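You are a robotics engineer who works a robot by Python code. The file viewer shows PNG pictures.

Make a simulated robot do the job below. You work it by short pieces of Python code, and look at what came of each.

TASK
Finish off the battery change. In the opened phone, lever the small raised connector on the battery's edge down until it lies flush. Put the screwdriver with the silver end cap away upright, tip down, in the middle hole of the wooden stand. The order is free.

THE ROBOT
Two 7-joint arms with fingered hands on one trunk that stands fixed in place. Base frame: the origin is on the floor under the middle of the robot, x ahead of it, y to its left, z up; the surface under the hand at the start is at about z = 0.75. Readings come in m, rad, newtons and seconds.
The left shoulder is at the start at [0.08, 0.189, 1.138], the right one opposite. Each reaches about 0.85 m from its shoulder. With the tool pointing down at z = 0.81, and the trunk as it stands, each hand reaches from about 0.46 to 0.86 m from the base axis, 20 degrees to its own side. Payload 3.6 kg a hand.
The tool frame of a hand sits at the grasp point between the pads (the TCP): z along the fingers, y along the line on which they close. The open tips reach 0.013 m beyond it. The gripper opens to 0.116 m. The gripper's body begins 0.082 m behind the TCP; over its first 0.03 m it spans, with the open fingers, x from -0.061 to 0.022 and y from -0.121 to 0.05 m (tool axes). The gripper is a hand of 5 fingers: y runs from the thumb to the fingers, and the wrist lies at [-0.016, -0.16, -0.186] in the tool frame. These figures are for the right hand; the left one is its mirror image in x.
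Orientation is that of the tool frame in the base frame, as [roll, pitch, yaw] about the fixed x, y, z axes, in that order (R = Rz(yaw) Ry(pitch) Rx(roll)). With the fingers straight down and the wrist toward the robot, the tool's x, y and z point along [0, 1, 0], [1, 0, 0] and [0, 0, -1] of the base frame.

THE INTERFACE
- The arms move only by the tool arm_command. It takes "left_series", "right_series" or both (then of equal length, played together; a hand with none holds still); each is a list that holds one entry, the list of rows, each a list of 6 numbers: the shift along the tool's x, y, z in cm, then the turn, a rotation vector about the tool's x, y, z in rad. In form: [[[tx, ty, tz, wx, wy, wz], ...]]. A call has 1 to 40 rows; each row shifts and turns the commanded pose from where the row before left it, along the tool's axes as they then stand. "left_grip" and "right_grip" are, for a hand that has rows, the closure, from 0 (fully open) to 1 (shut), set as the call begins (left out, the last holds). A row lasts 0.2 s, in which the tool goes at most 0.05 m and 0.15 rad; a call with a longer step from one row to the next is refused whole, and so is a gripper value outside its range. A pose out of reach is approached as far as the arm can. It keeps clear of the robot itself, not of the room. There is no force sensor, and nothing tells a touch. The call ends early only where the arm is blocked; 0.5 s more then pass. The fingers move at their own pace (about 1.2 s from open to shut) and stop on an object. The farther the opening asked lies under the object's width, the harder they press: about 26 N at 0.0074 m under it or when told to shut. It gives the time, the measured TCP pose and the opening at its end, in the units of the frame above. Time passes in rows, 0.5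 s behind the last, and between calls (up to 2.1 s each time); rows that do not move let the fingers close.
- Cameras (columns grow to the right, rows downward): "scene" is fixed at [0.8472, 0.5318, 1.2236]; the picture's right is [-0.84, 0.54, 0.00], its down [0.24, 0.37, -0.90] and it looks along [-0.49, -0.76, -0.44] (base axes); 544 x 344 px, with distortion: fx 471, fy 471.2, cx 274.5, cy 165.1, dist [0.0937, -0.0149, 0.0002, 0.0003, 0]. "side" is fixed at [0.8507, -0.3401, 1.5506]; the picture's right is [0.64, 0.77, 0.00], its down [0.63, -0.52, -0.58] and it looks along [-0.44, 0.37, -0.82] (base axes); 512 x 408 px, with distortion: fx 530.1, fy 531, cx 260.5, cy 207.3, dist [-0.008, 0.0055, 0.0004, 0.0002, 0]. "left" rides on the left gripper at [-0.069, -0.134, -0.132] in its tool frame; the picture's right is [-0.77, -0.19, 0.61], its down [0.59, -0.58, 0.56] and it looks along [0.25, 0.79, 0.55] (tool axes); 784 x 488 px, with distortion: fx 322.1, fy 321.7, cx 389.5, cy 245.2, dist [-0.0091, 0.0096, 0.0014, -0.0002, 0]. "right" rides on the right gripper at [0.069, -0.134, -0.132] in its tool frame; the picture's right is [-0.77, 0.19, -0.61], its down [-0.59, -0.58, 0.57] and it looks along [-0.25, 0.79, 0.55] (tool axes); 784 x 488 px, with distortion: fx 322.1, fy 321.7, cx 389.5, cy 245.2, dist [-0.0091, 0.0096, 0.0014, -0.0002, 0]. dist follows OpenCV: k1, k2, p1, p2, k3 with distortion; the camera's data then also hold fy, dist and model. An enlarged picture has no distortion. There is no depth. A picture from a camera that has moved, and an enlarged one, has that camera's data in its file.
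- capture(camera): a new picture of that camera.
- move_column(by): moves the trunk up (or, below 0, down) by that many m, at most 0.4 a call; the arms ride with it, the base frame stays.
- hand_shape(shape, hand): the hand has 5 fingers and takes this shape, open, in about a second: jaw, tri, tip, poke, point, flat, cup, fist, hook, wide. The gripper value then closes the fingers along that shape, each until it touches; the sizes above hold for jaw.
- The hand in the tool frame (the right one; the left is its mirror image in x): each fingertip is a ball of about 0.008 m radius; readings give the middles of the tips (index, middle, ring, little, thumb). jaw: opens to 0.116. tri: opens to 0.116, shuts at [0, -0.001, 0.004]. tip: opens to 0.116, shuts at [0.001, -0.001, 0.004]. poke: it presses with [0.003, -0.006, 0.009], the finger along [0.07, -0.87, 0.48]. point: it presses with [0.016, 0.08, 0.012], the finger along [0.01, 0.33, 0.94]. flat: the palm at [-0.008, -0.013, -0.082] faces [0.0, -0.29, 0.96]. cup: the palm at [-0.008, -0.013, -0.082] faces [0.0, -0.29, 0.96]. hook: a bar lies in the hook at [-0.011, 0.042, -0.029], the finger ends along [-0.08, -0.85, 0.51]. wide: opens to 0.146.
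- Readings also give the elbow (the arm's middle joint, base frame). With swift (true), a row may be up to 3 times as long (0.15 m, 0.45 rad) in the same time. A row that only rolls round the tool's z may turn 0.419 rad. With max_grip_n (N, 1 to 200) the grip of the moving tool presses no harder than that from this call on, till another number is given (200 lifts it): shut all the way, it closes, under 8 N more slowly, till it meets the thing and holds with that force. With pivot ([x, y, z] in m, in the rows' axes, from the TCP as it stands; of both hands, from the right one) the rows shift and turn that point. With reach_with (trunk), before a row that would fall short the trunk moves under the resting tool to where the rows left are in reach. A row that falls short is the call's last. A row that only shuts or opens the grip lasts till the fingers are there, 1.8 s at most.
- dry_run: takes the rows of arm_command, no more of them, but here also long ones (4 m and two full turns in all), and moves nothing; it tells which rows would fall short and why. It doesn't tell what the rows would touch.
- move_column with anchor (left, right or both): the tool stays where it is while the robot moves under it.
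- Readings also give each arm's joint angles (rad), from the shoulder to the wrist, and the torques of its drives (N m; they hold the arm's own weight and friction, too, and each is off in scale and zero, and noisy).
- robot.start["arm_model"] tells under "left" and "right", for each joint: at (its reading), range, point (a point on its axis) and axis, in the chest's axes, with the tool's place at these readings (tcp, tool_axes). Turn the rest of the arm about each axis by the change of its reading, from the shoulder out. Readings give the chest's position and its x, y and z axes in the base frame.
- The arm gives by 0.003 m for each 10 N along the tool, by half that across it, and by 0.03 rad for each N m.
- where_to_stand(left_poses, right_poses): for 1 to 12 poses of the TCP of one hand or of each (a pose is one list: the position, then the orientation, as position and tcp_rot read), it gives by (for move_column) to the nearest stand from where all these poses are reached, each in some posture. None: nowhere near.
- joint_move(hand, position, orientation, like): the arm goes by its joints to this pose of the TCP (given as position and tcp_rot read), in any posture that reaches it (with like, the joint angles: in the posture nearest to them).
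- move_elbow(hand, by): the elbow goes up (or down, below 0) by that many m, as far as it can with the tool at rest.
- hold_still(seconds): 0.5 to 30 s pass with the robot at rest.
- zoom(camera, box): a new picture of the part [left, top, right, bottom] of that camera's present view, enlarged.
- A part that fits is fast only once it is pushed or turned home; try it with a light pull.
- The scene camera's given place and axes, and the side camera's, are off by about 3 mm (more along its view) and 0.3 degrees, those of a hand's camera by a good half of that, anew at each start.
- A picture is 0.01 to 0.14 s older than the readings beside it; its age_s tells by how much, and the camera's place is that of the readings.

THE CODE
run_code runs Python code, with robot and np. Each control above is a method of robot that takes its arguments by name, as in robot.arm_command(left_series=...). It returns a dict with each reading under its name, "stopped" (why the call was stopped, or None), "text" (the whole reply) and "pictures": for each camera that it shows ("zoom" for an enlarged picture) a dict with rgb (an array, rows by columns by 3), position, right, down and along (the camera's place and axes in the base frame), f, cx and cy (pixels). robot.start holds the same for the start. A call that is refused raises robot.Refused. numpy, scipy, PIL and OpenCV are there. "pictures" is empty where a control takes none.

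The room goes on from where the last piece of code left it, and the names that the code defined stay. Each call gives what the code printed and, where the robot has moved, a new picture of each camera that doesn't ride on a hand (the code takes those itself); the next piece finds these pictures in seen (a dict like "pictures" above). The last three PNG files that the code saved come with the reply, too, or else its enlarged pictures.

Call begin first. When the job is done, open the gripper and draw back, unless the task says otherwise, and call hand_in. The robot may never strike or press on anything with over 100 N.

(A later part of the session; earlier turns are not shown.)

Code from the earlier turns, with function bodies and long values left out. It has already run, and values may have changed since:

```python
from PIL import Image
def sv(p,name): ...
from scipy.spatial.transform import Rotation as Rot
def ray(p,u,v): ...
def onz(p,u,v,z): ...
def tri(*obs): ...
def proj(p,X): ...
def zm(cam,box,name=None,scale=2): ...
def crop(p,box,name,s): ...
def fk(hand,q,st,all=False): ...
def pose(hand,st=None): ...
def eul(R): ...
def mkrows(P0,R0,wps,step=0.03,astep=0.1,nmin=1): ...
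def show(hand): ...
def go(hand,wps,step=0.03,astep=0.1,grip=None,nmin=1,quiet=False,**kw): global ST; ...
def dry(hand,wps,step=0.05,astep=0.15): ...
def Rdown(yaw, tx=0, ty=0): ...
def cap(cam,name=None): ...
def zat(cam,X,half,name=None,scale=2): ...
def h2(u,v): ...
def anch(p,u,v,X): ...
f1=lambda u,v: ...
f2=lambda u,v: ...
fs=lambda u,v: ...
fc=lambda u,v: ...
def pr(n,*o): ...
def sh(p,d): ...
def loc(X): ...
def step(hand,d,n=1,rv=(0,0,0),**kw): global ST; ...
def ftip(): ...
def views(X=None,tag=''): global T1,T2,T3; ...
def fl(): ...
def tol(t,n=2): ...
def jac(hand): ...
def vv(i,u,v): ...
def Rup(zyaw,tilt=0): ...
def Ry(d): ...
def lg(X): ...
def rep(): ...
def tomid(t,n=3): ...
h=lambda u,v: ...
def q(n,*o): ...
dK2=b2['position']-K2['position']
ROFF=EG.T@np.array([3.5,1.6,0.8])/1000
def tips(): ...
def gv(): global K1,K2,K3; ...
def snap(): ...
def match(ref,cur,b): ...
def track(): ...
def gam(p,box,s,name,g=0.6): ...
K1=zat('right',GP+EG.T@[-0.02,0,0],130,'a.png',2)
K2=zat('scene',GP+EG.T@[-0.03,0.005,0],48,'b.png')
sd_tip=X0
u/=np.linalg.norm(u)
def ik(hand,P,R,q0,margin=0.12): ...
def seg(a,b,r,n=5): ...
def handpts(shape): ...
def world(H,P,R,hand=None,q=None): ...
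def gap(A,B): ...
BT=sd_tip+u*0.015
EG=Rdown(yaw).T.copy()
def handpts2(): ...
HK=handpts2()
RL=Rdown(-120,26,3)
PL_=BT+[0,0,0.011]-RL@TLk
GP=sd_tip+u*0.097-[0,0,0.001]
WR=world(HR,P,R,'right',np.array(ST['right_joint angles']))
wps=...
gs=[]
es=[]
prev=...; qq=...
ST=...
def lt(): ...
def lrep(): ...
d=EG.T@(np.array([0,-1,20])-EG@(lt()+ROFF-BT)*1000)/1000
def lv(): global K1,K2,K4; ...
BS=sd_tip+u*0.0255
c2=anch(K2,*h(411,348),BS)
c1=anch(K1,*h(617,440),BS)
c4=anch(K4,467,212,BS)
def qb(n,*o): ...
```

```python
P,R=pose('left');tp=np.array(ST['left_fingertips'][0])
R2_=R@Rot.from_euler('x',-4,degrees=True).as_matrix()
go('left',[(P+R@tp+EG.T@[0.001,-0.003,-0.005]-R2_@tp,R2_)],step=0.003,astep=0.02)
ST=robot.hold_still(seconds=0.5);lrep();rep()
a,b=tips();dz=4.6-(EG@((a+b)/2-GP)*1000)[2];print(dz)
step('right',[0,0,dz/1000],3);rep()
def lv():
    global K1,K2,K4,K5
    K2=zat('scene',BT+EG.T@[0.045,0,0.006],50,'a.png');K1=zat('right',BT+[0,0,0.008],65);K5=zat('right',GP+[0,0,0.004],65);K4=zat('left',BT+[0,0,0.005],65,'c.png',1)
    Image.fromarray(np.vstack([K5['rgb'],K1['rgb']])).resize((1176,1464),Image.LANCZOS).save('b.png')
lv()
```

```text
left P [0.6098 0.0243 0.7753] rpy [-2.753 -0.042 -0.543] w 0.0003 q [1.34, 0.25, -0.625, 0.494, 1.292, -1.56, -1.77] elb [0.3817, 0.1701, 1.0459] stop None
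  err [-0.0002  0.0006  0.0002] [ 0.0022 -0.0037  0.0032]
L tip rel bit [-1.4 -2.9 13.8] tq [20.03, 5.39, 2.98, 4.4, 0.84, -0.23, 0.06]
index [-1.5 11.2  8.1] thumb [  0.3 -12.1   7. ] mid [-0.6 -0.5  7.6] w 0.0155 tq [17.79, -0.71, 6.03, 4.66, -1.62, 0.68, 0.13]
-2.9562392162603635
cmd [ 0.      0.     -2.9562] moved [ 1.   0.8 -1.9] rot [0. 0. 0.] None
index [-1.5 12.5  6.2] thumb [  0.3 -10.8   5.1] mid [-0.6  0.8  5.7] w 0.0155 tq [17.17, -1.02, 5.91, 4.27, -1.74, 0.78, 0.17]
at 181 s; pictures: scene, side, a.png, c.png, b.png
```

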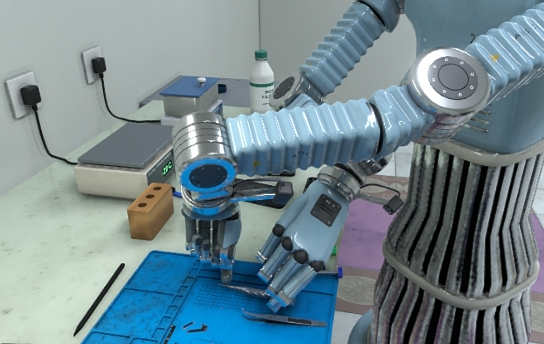

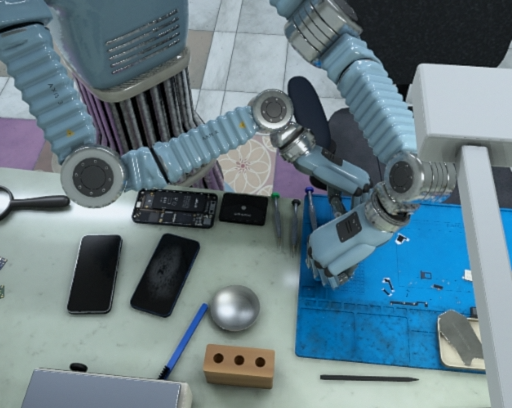

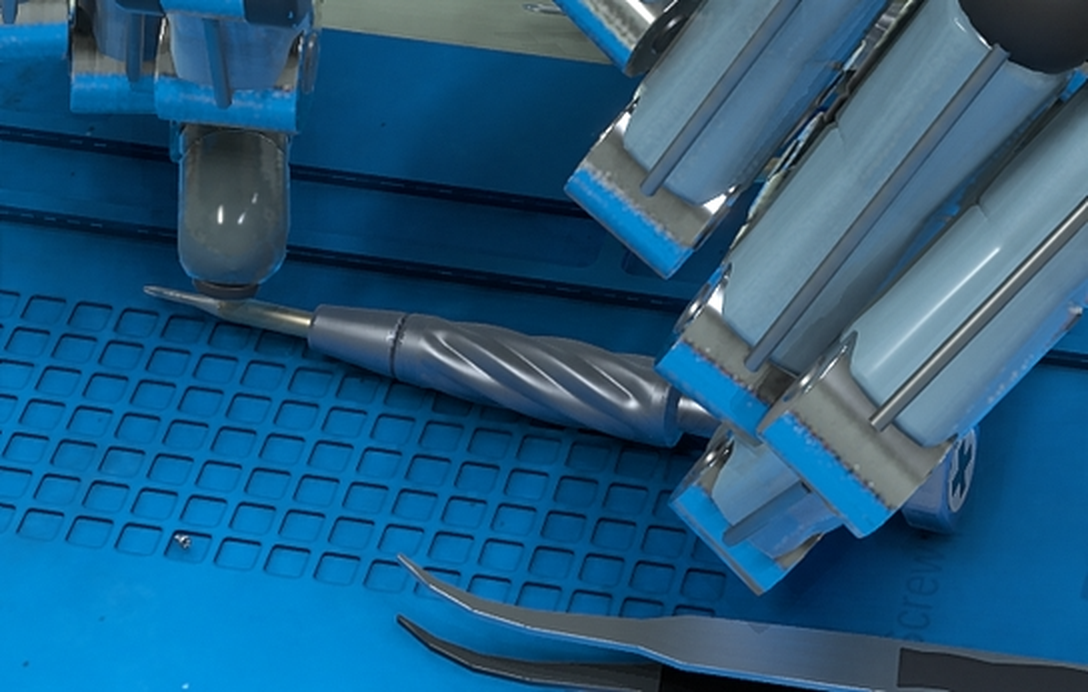

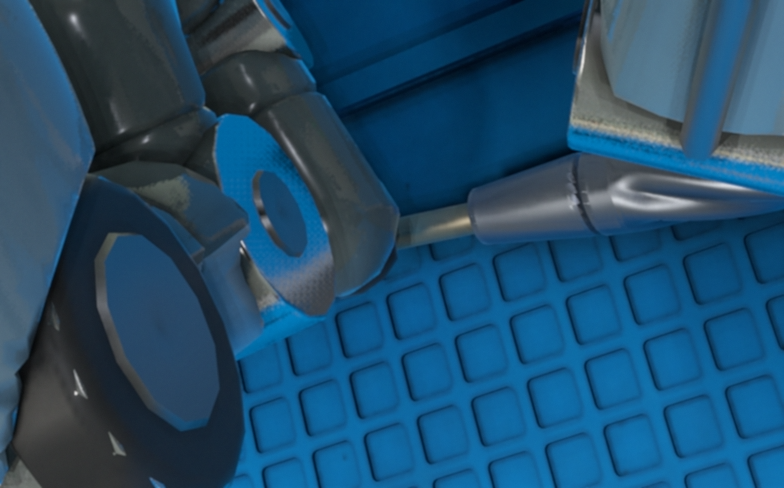

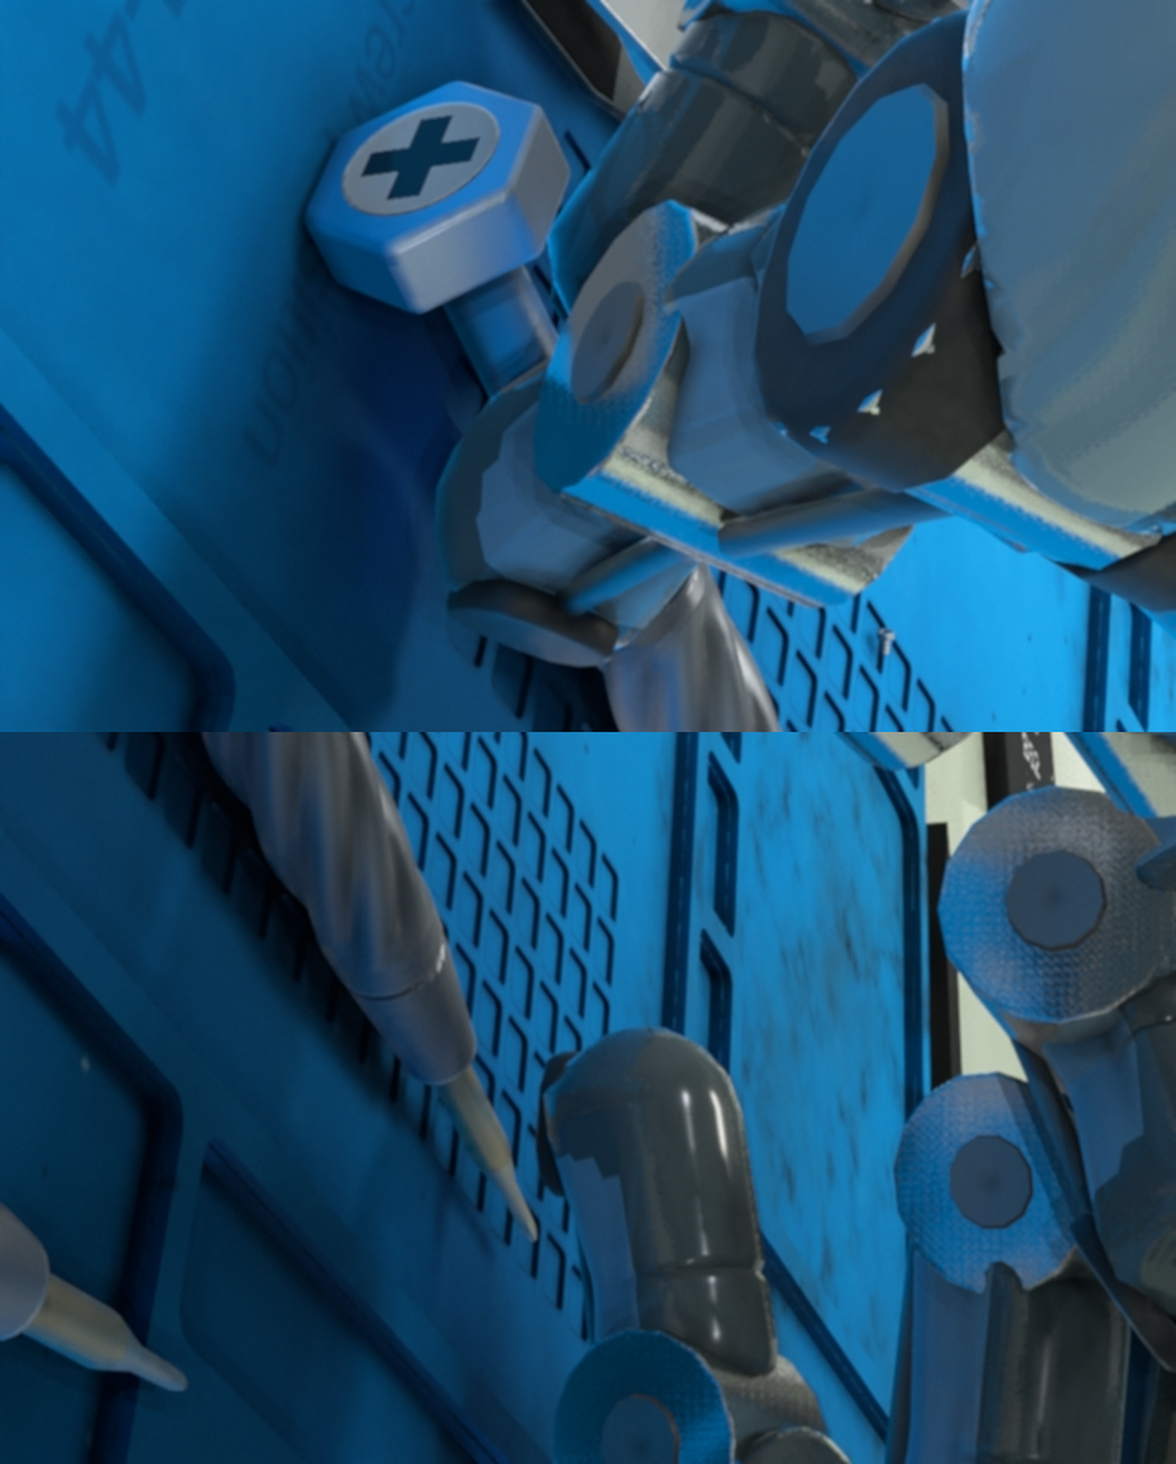

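```python
K5a=K5;K2a=K2
step('left',EG.T@np.array([0.5,-0.3,-6.0])/1000,2);lrep();rep()
lv()
```

```text
cmd [-0.5443  0.2091 -6.    ] moved [-1.4  0.9 -4.5] rot [0. 0. 0.] None
L tip rel bit [ 0.3 -3.2  9.3] tq [20.12, 5.48, 2.97, 4.35, 0.8, -0.15, 0.1]
index [-1.4 12.3  6. ] thumb [  0.5 -11.    4.9] mid [-0.5  0.7  5.5] w 0.0155 tq [17.95, -0.74, 5.92, 4.29, -1.64, 0.69, 0.08]
at 184 s; pictures: scene, side, a.png, c.png, b.png
```

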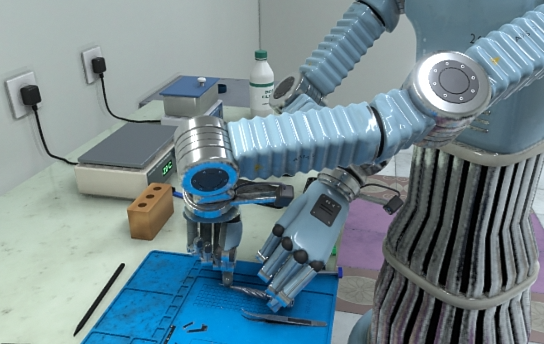

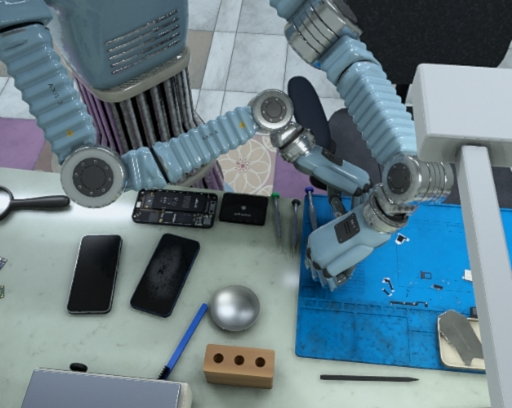

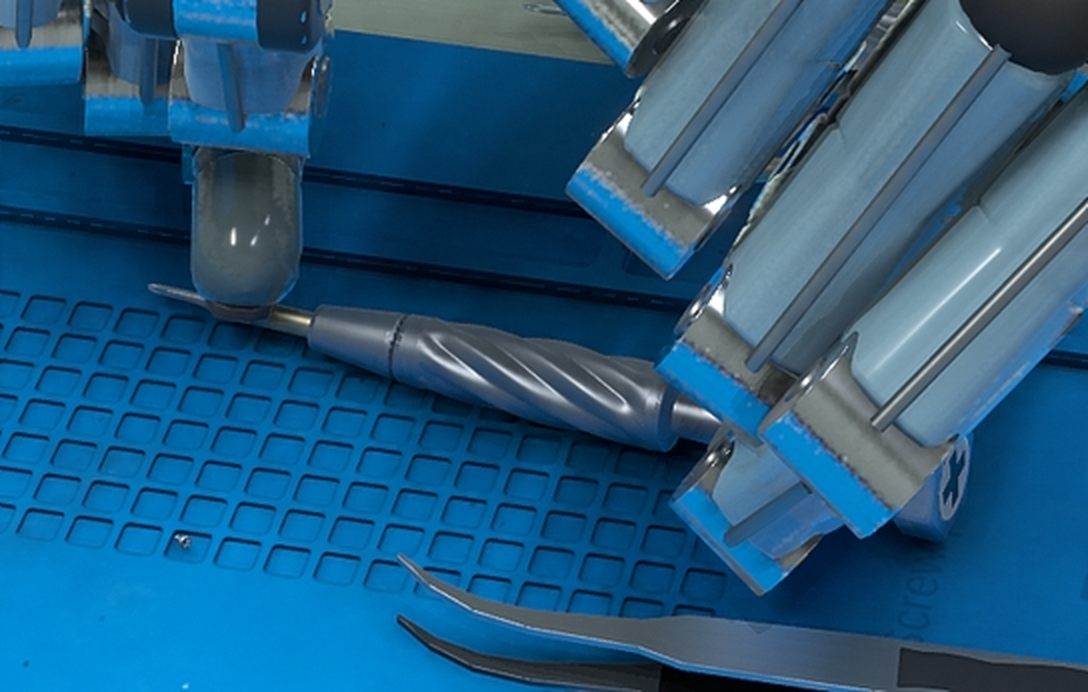

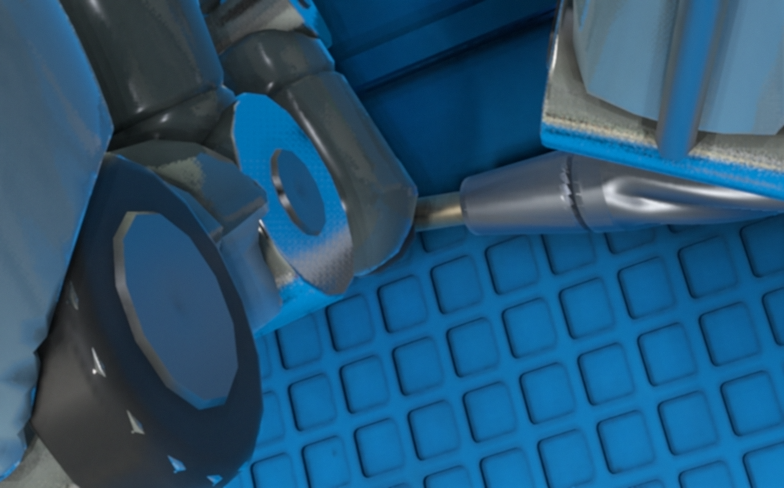

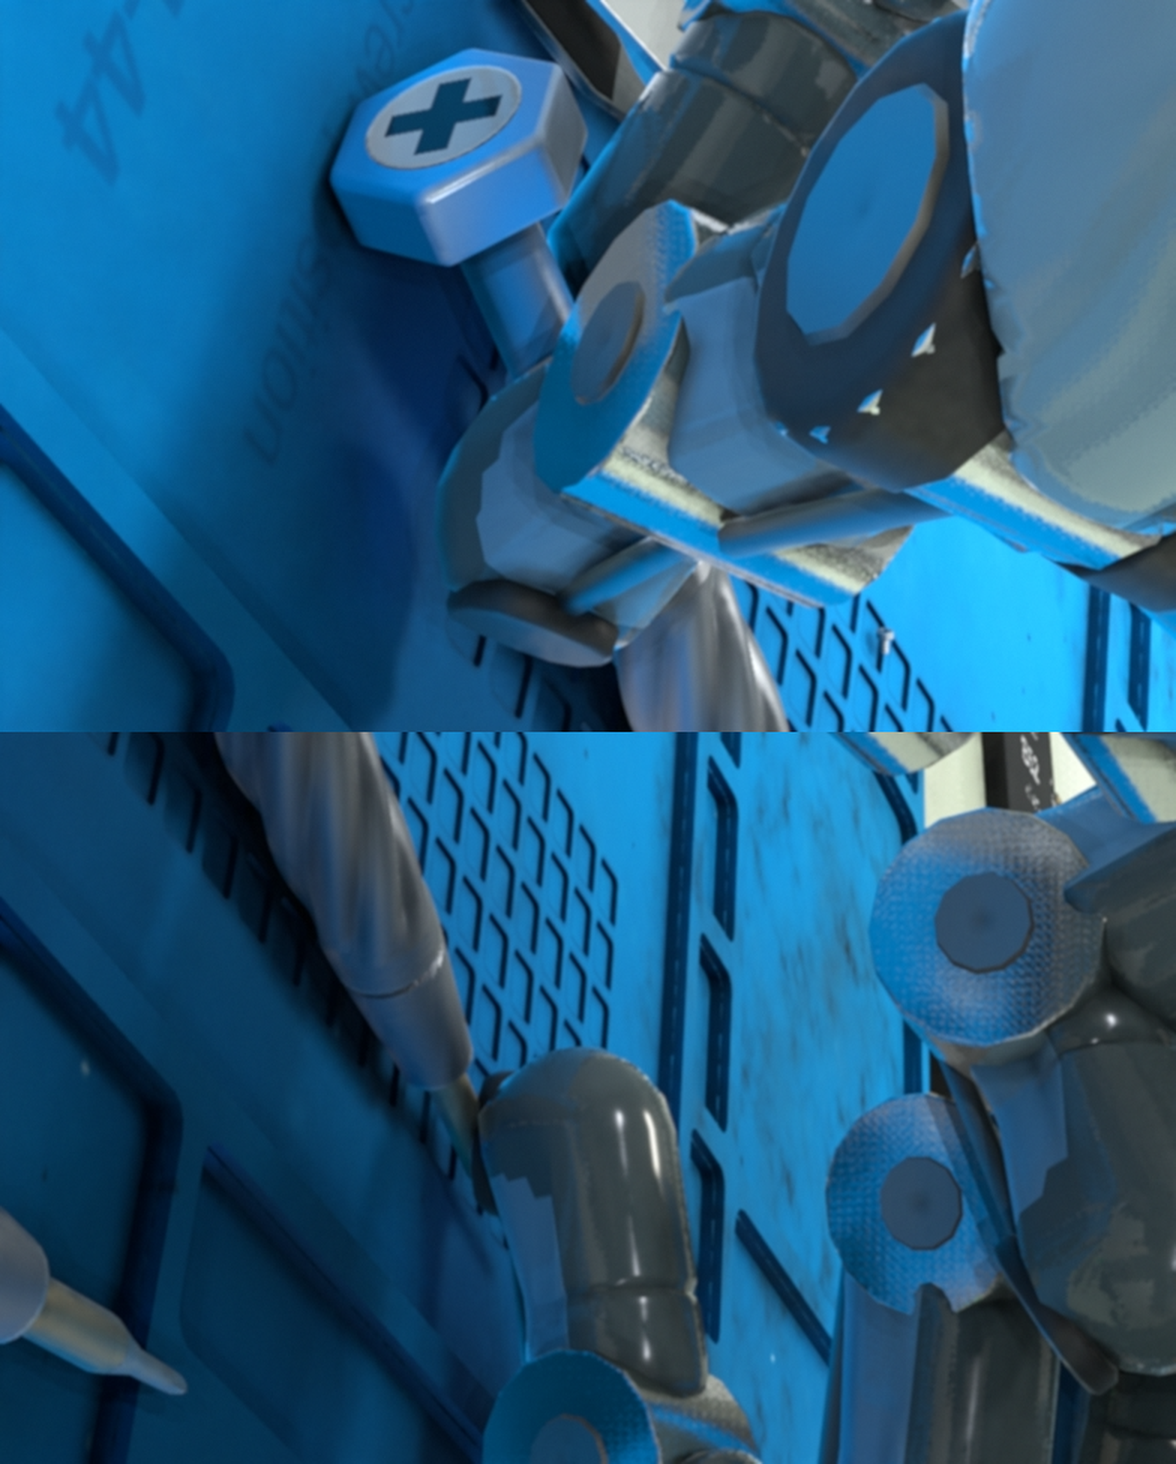

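```python
step('left',EG.T@np.array([0,0,-2.0])/1000,1);lrep();rep()
lv()
def capc(pr_,ps,name='cap'):
    X,e=tri((K5,(pr_[0]+.5)/1.5-.5,(pr_[1]+.5)/1.5-.5),(sh(K2,dK2),*h(*ps)));print(name,lg(X),e);return X
capc((421,157),(962,471),'before');capc((443,115),(955,480),'touch')
print(-jac('left')[:,2])
```

```text
cmd [ 0.  0. -2.] moved [-0.9  0.1 -1.6] rot [0.001 0.002 0.001] None
L tip rel bit [ 0.  -3.2  9.1] tq [19.61, 4.92, 2.52, 3.91, 0.56, -0.02, -0.03]
index [-1.4 12.2  6.2] thumb [  0.4 -11.1   5.1] mid [-0.5  0.5  5.7] w 0.0155 tq [17.89, -1.1, 5.96, 4.2, -1.73, 0.75, 0.1]
before [20.7 -0.5  0.8] [0.0, 0.0]
touch [20.9  2.7  1.8] [0.0003, 0.0003]
[-0.5258 -0.0921 -0.159  -0.1799 -0.0733  0.0212 -0.0064]
at 188 s; pictures: scene, side, a.png, c.png, b.png
```

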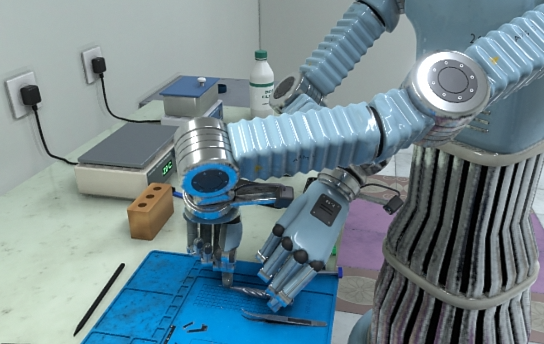

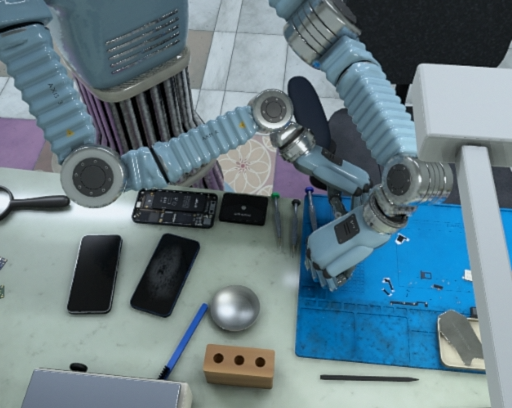

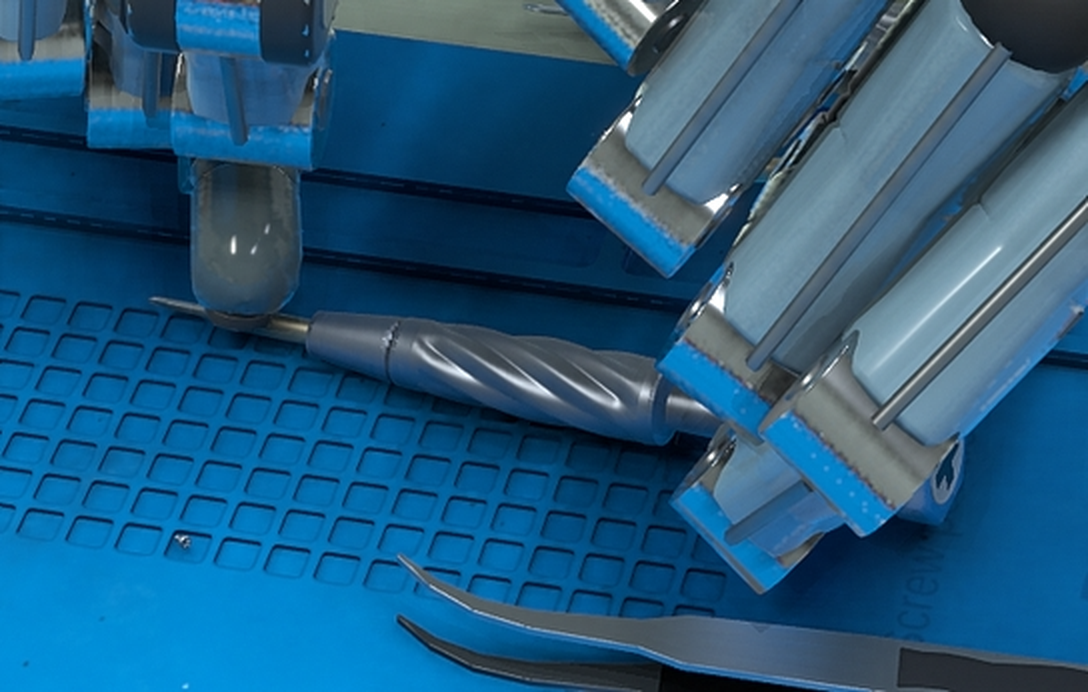

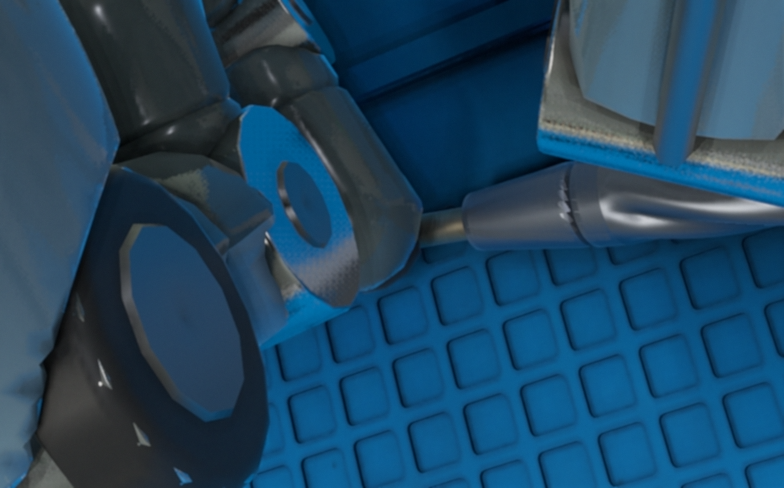

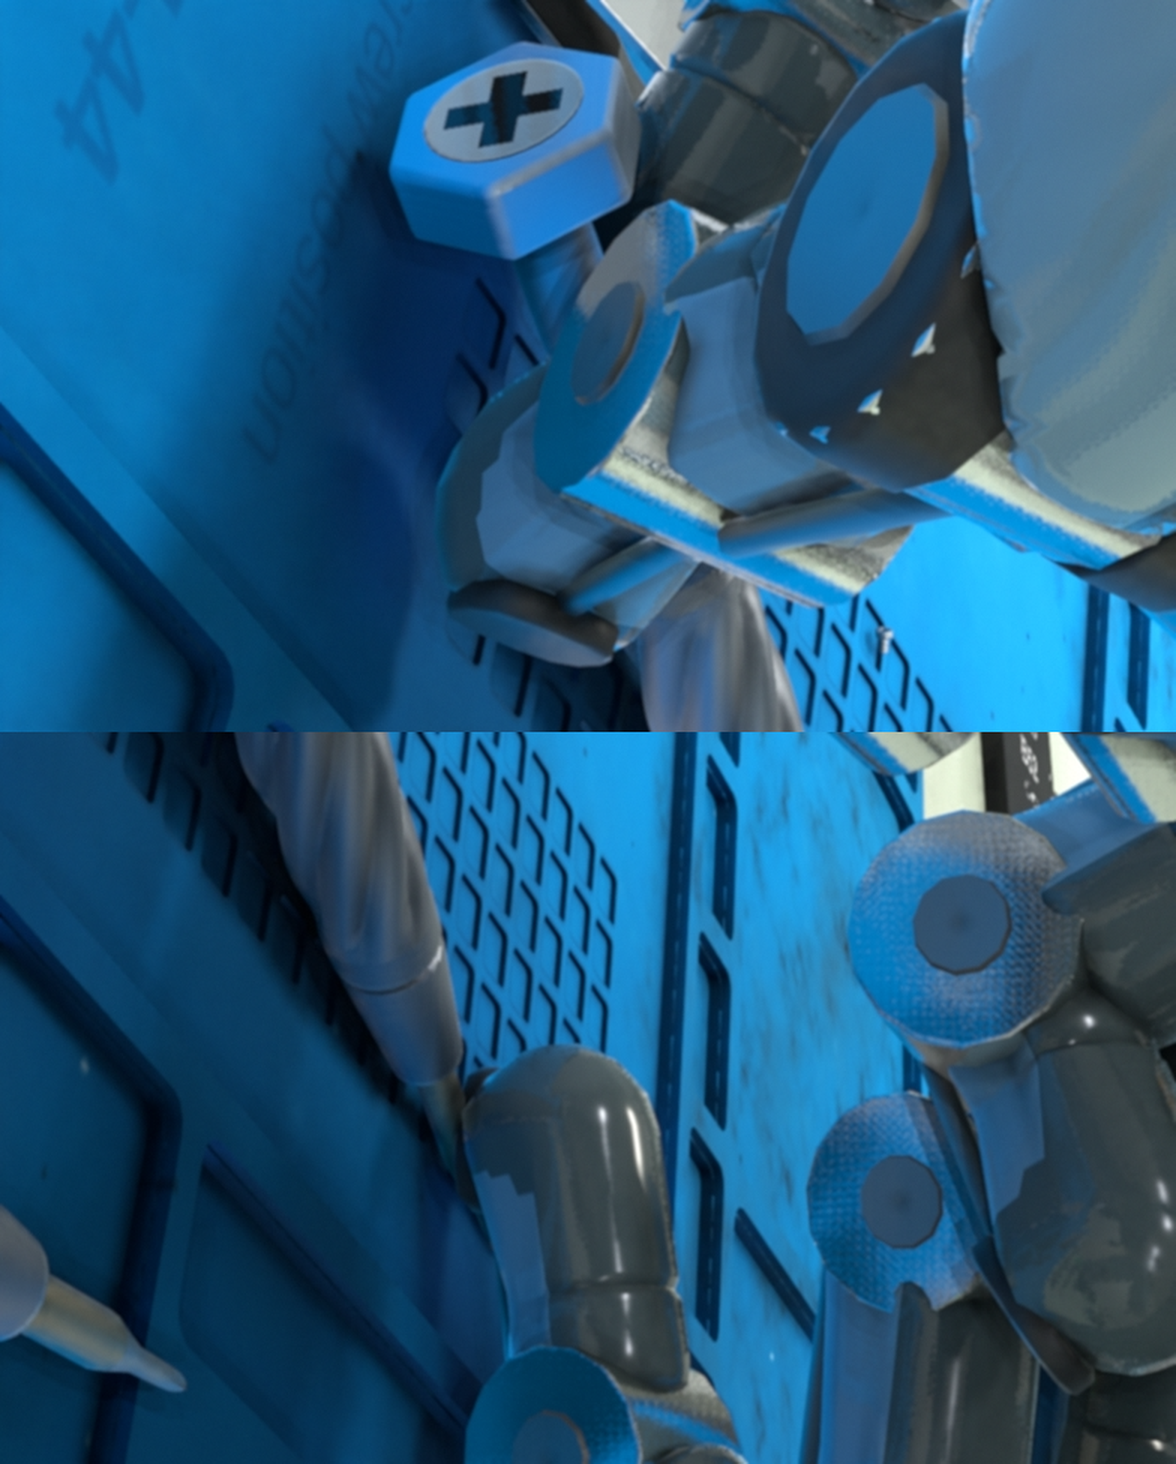

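```python
Xc=capc((503,109),(947,470),'pressed')
step('left',EG.T@np.array([0,0,-0.8])/1000,1);lrep()
step('right',EG.T@np.array([0,1.0,-1.6])/1000,2);rep()
lv()
```

```text
pressed [19.9  4.2  4.9] [0.0002, 0.0002]
cmd [ 0.   0.  -0.8] moved [0.2 0.2 0.2] rot [0. 0. 0.] None
L tip rel bit [-0.1 -2.2  7.5] tq [18.62, 4.71, 2.51, 3.59, 0.51, 0.1, -0.05]
cmd [ 0.7878  0.6159 -1.6   ] moved [ 1.1  1.8 -1.3] rot [0. 0. 0.] None
index [-0.5 14.1  4.9] thumb [ 1.3 -9.2  3.8] mid [0.4 2.5 4.4] w 0.0155 tq [17.24, -1.21, 5.76, 4.51, -1.7, 0.71, 0.13]
at 192 s; pictures: scene, side, a.png, c.png, b.png
```

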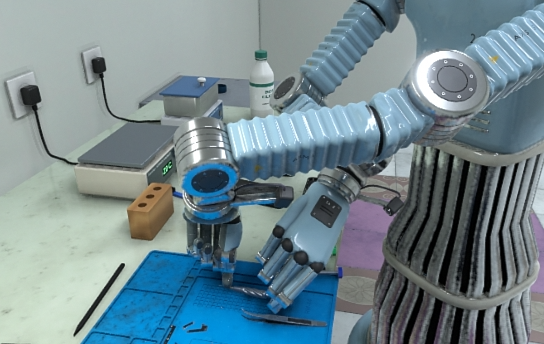

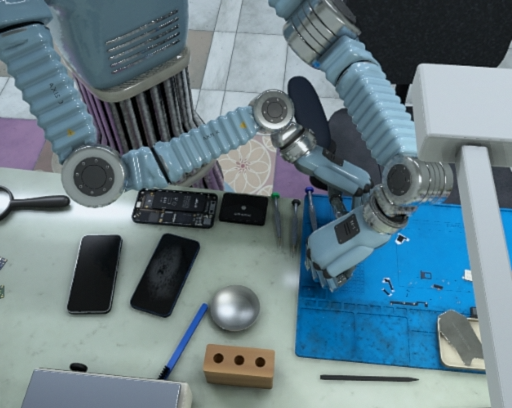

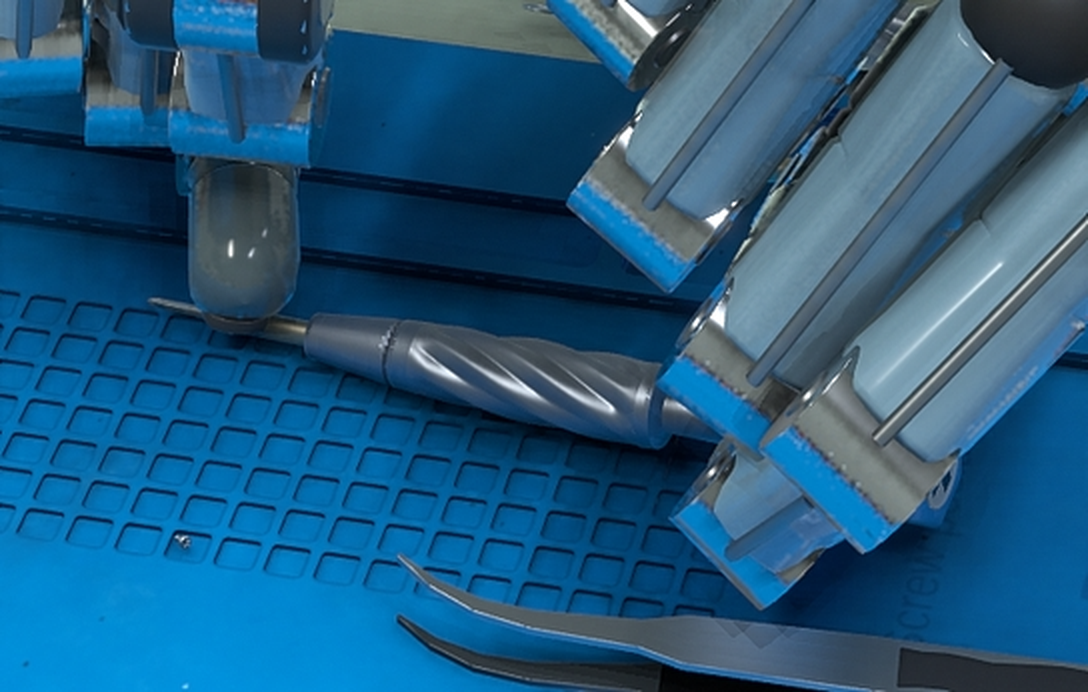

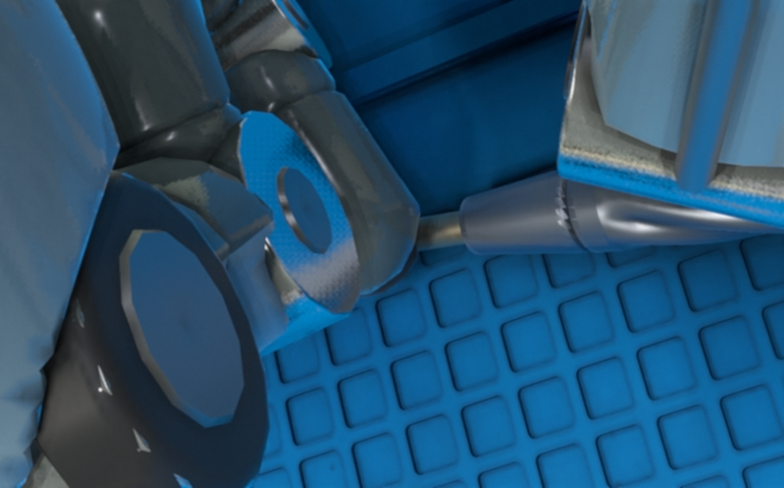

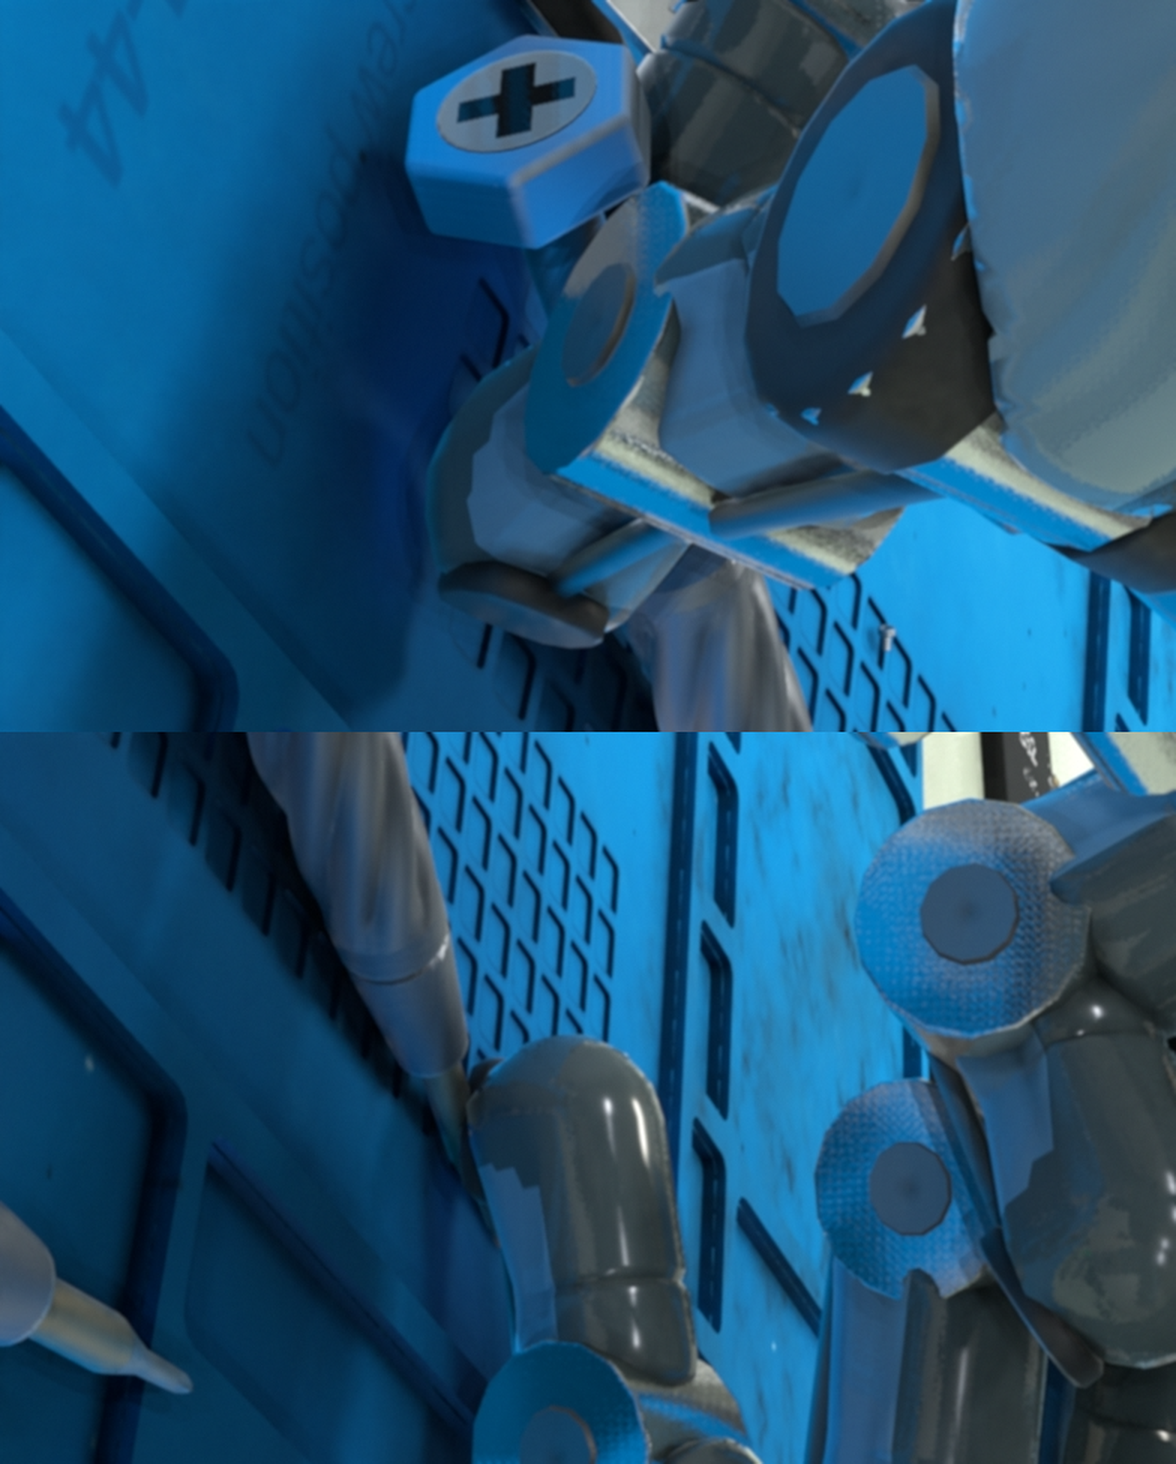

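```python
step('right',EG.T@np.array([0,0,-0.8])/1000,1);rep()
for k in range(2):
    ST=robot.arm_command(right_series=[[[0]*6]*2],right_grip=1.0,max_grip_n=8);rep();print(ST['right_fingertips'][0],ST['right_fingertips'][4])
lrep();lv()
```

```text
cmd [ 0.   0.  -0.8] moved [-0.1  0.   0. ] rot [0. 0. 0.] None
index [-0.5 14.1  4.9] thumb [ 1.4 -9.2  3.8] mid [0.5 2.4 4.4] w 0.0155 tq [17.88, -0.97, 5.92, 4.41, -1.63, 0.72, 0.12]
index [ 2.2 10.6  4.5] thumb [ 1.1 -6.9  4.2] mid [1.7 1.9 4.3] w 0.001 tq [17.79, -0.95, 5.91, 4.71, -1.28, 0.7, 0.09]
[0.003, 0.0081, 0.0037] [0.0021, -0.0094, 0.0046]
index [-0.2 10.5  5.2] thumb [ 2.2 -6.7  5.5] mid [1.  1.9 5.4] w 0.0009 tq [17.58, -1.01, 5.63, 4.57, -1.33, 0.87, 0.19]
[0.0006, 0.008, 0.0042] [0.0025, -0.0092, 0.0028]
L tip rel bit [-0.3 -2.6  7.8] tq [17.75, 4.44, 2.41, 3.83, 0.48, 0.24, -0.06]
at 196 s; pictures: scene, side, a.png, c.png, b.png
```

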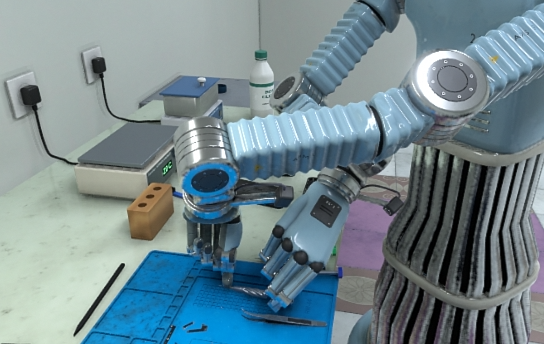

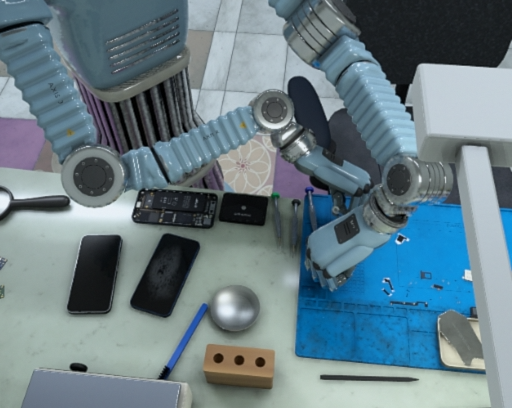

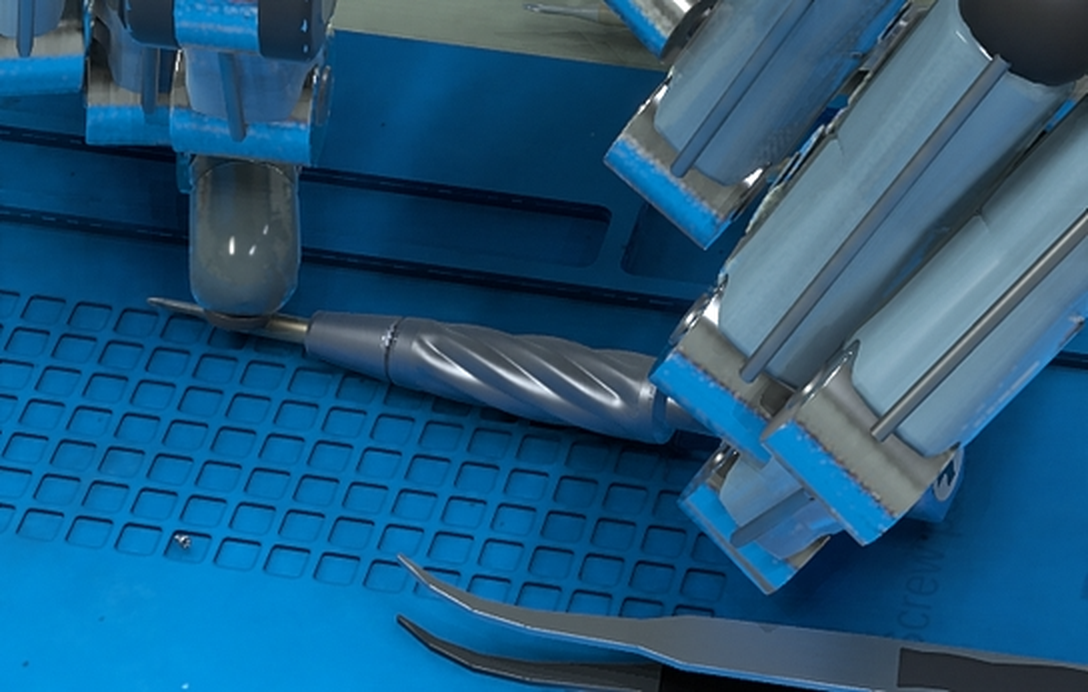

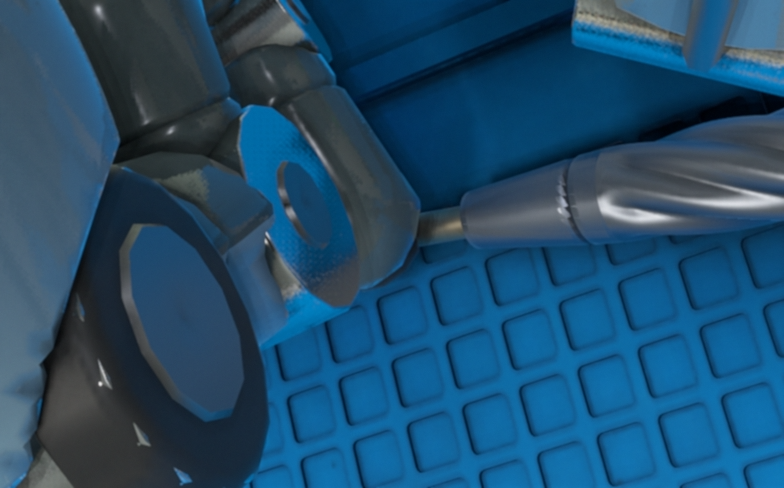

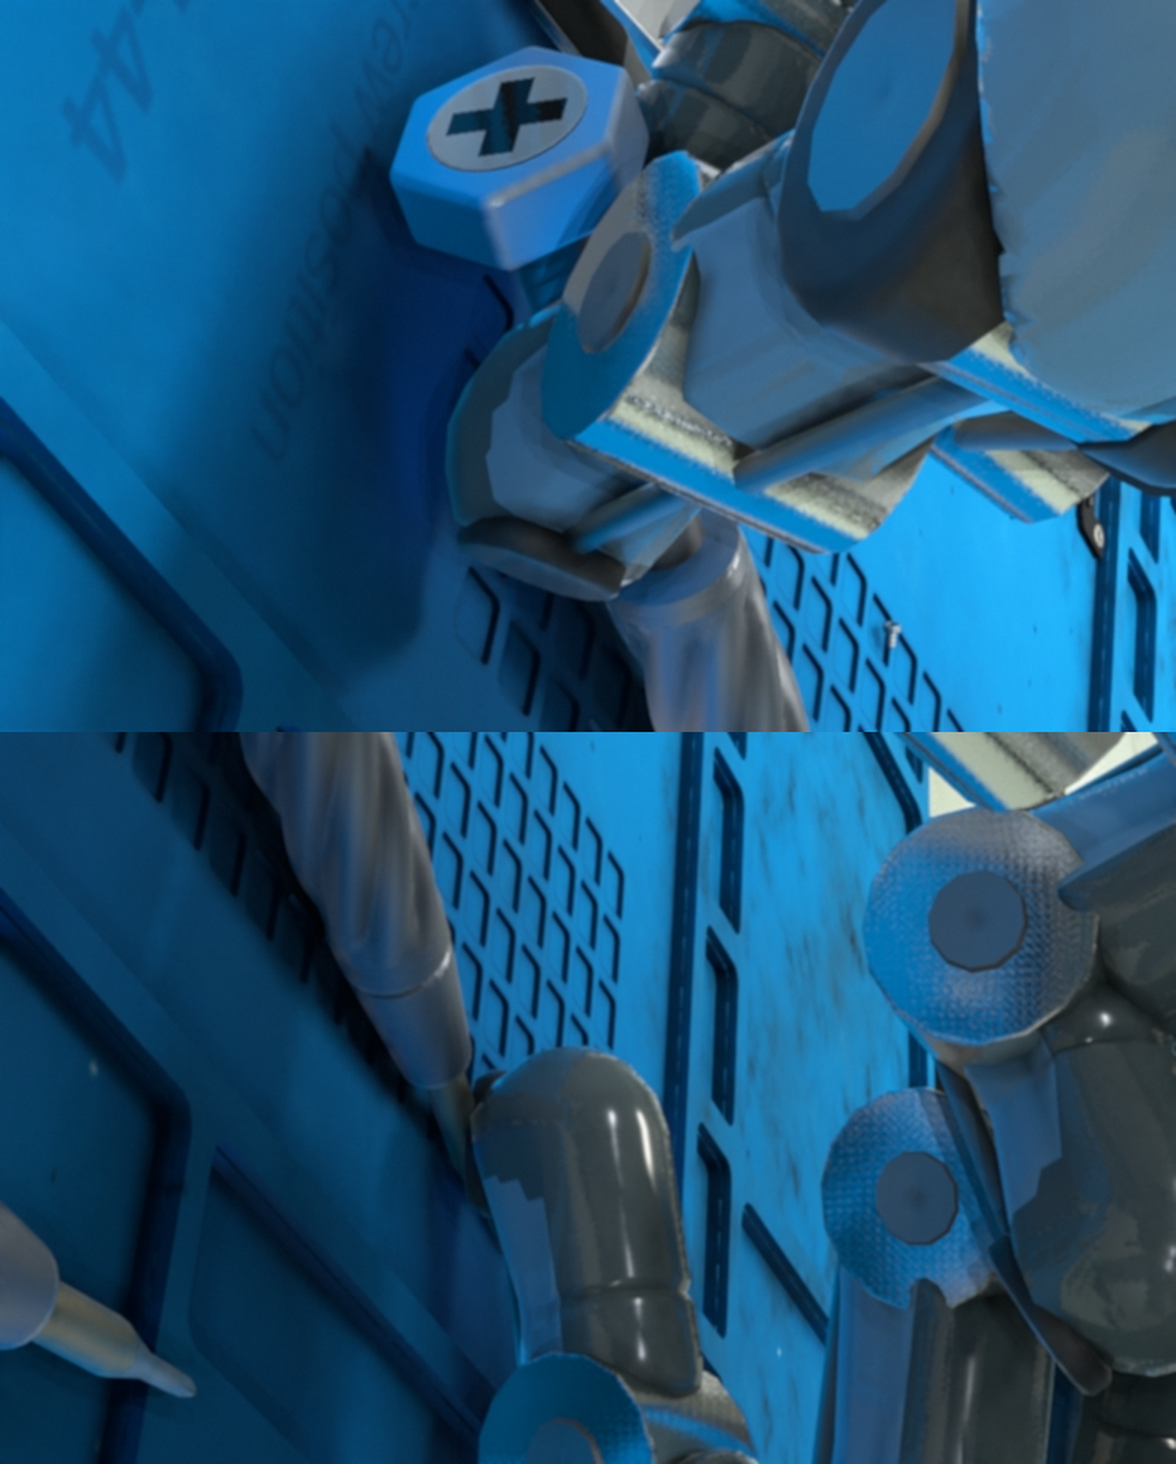

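```python
step('left',EG.T@np.array([0,0,7])/1000,3);lrep();rep()
ST=robot.hold_still(seconds=0.6);rep()
lv()
```

```text
cmd [0. 0. 7.] moved [0.7 0.1 4.1] rot [-0.002  0.    -0.001] None
L tip rel bit [-0.3 -4.1 11.4] tq [20.71, 5.0, 3.04, 4.26, 0.89, -0.19, 0.03]
index [-0.1 10.8  4.8] thumb [ 2.4 -6.4  5.1] mid [1.1 2.2 5. ] w 0.0015 tq [17.67, -1.48, 5.85, 4.5, -1.62, 0.68, 0.12]
index [ 0.  10.9  4.8] thumb [ 2.4 -6.3  5.1] mid [1.2 2.3 5. ] w 0.0015 tq [17.8, -0.97, 5.86, 4.44, -1.63, 0.69, 0.13]
at 198 s; pictures: scene, side, a.png, c.png, b.png
```

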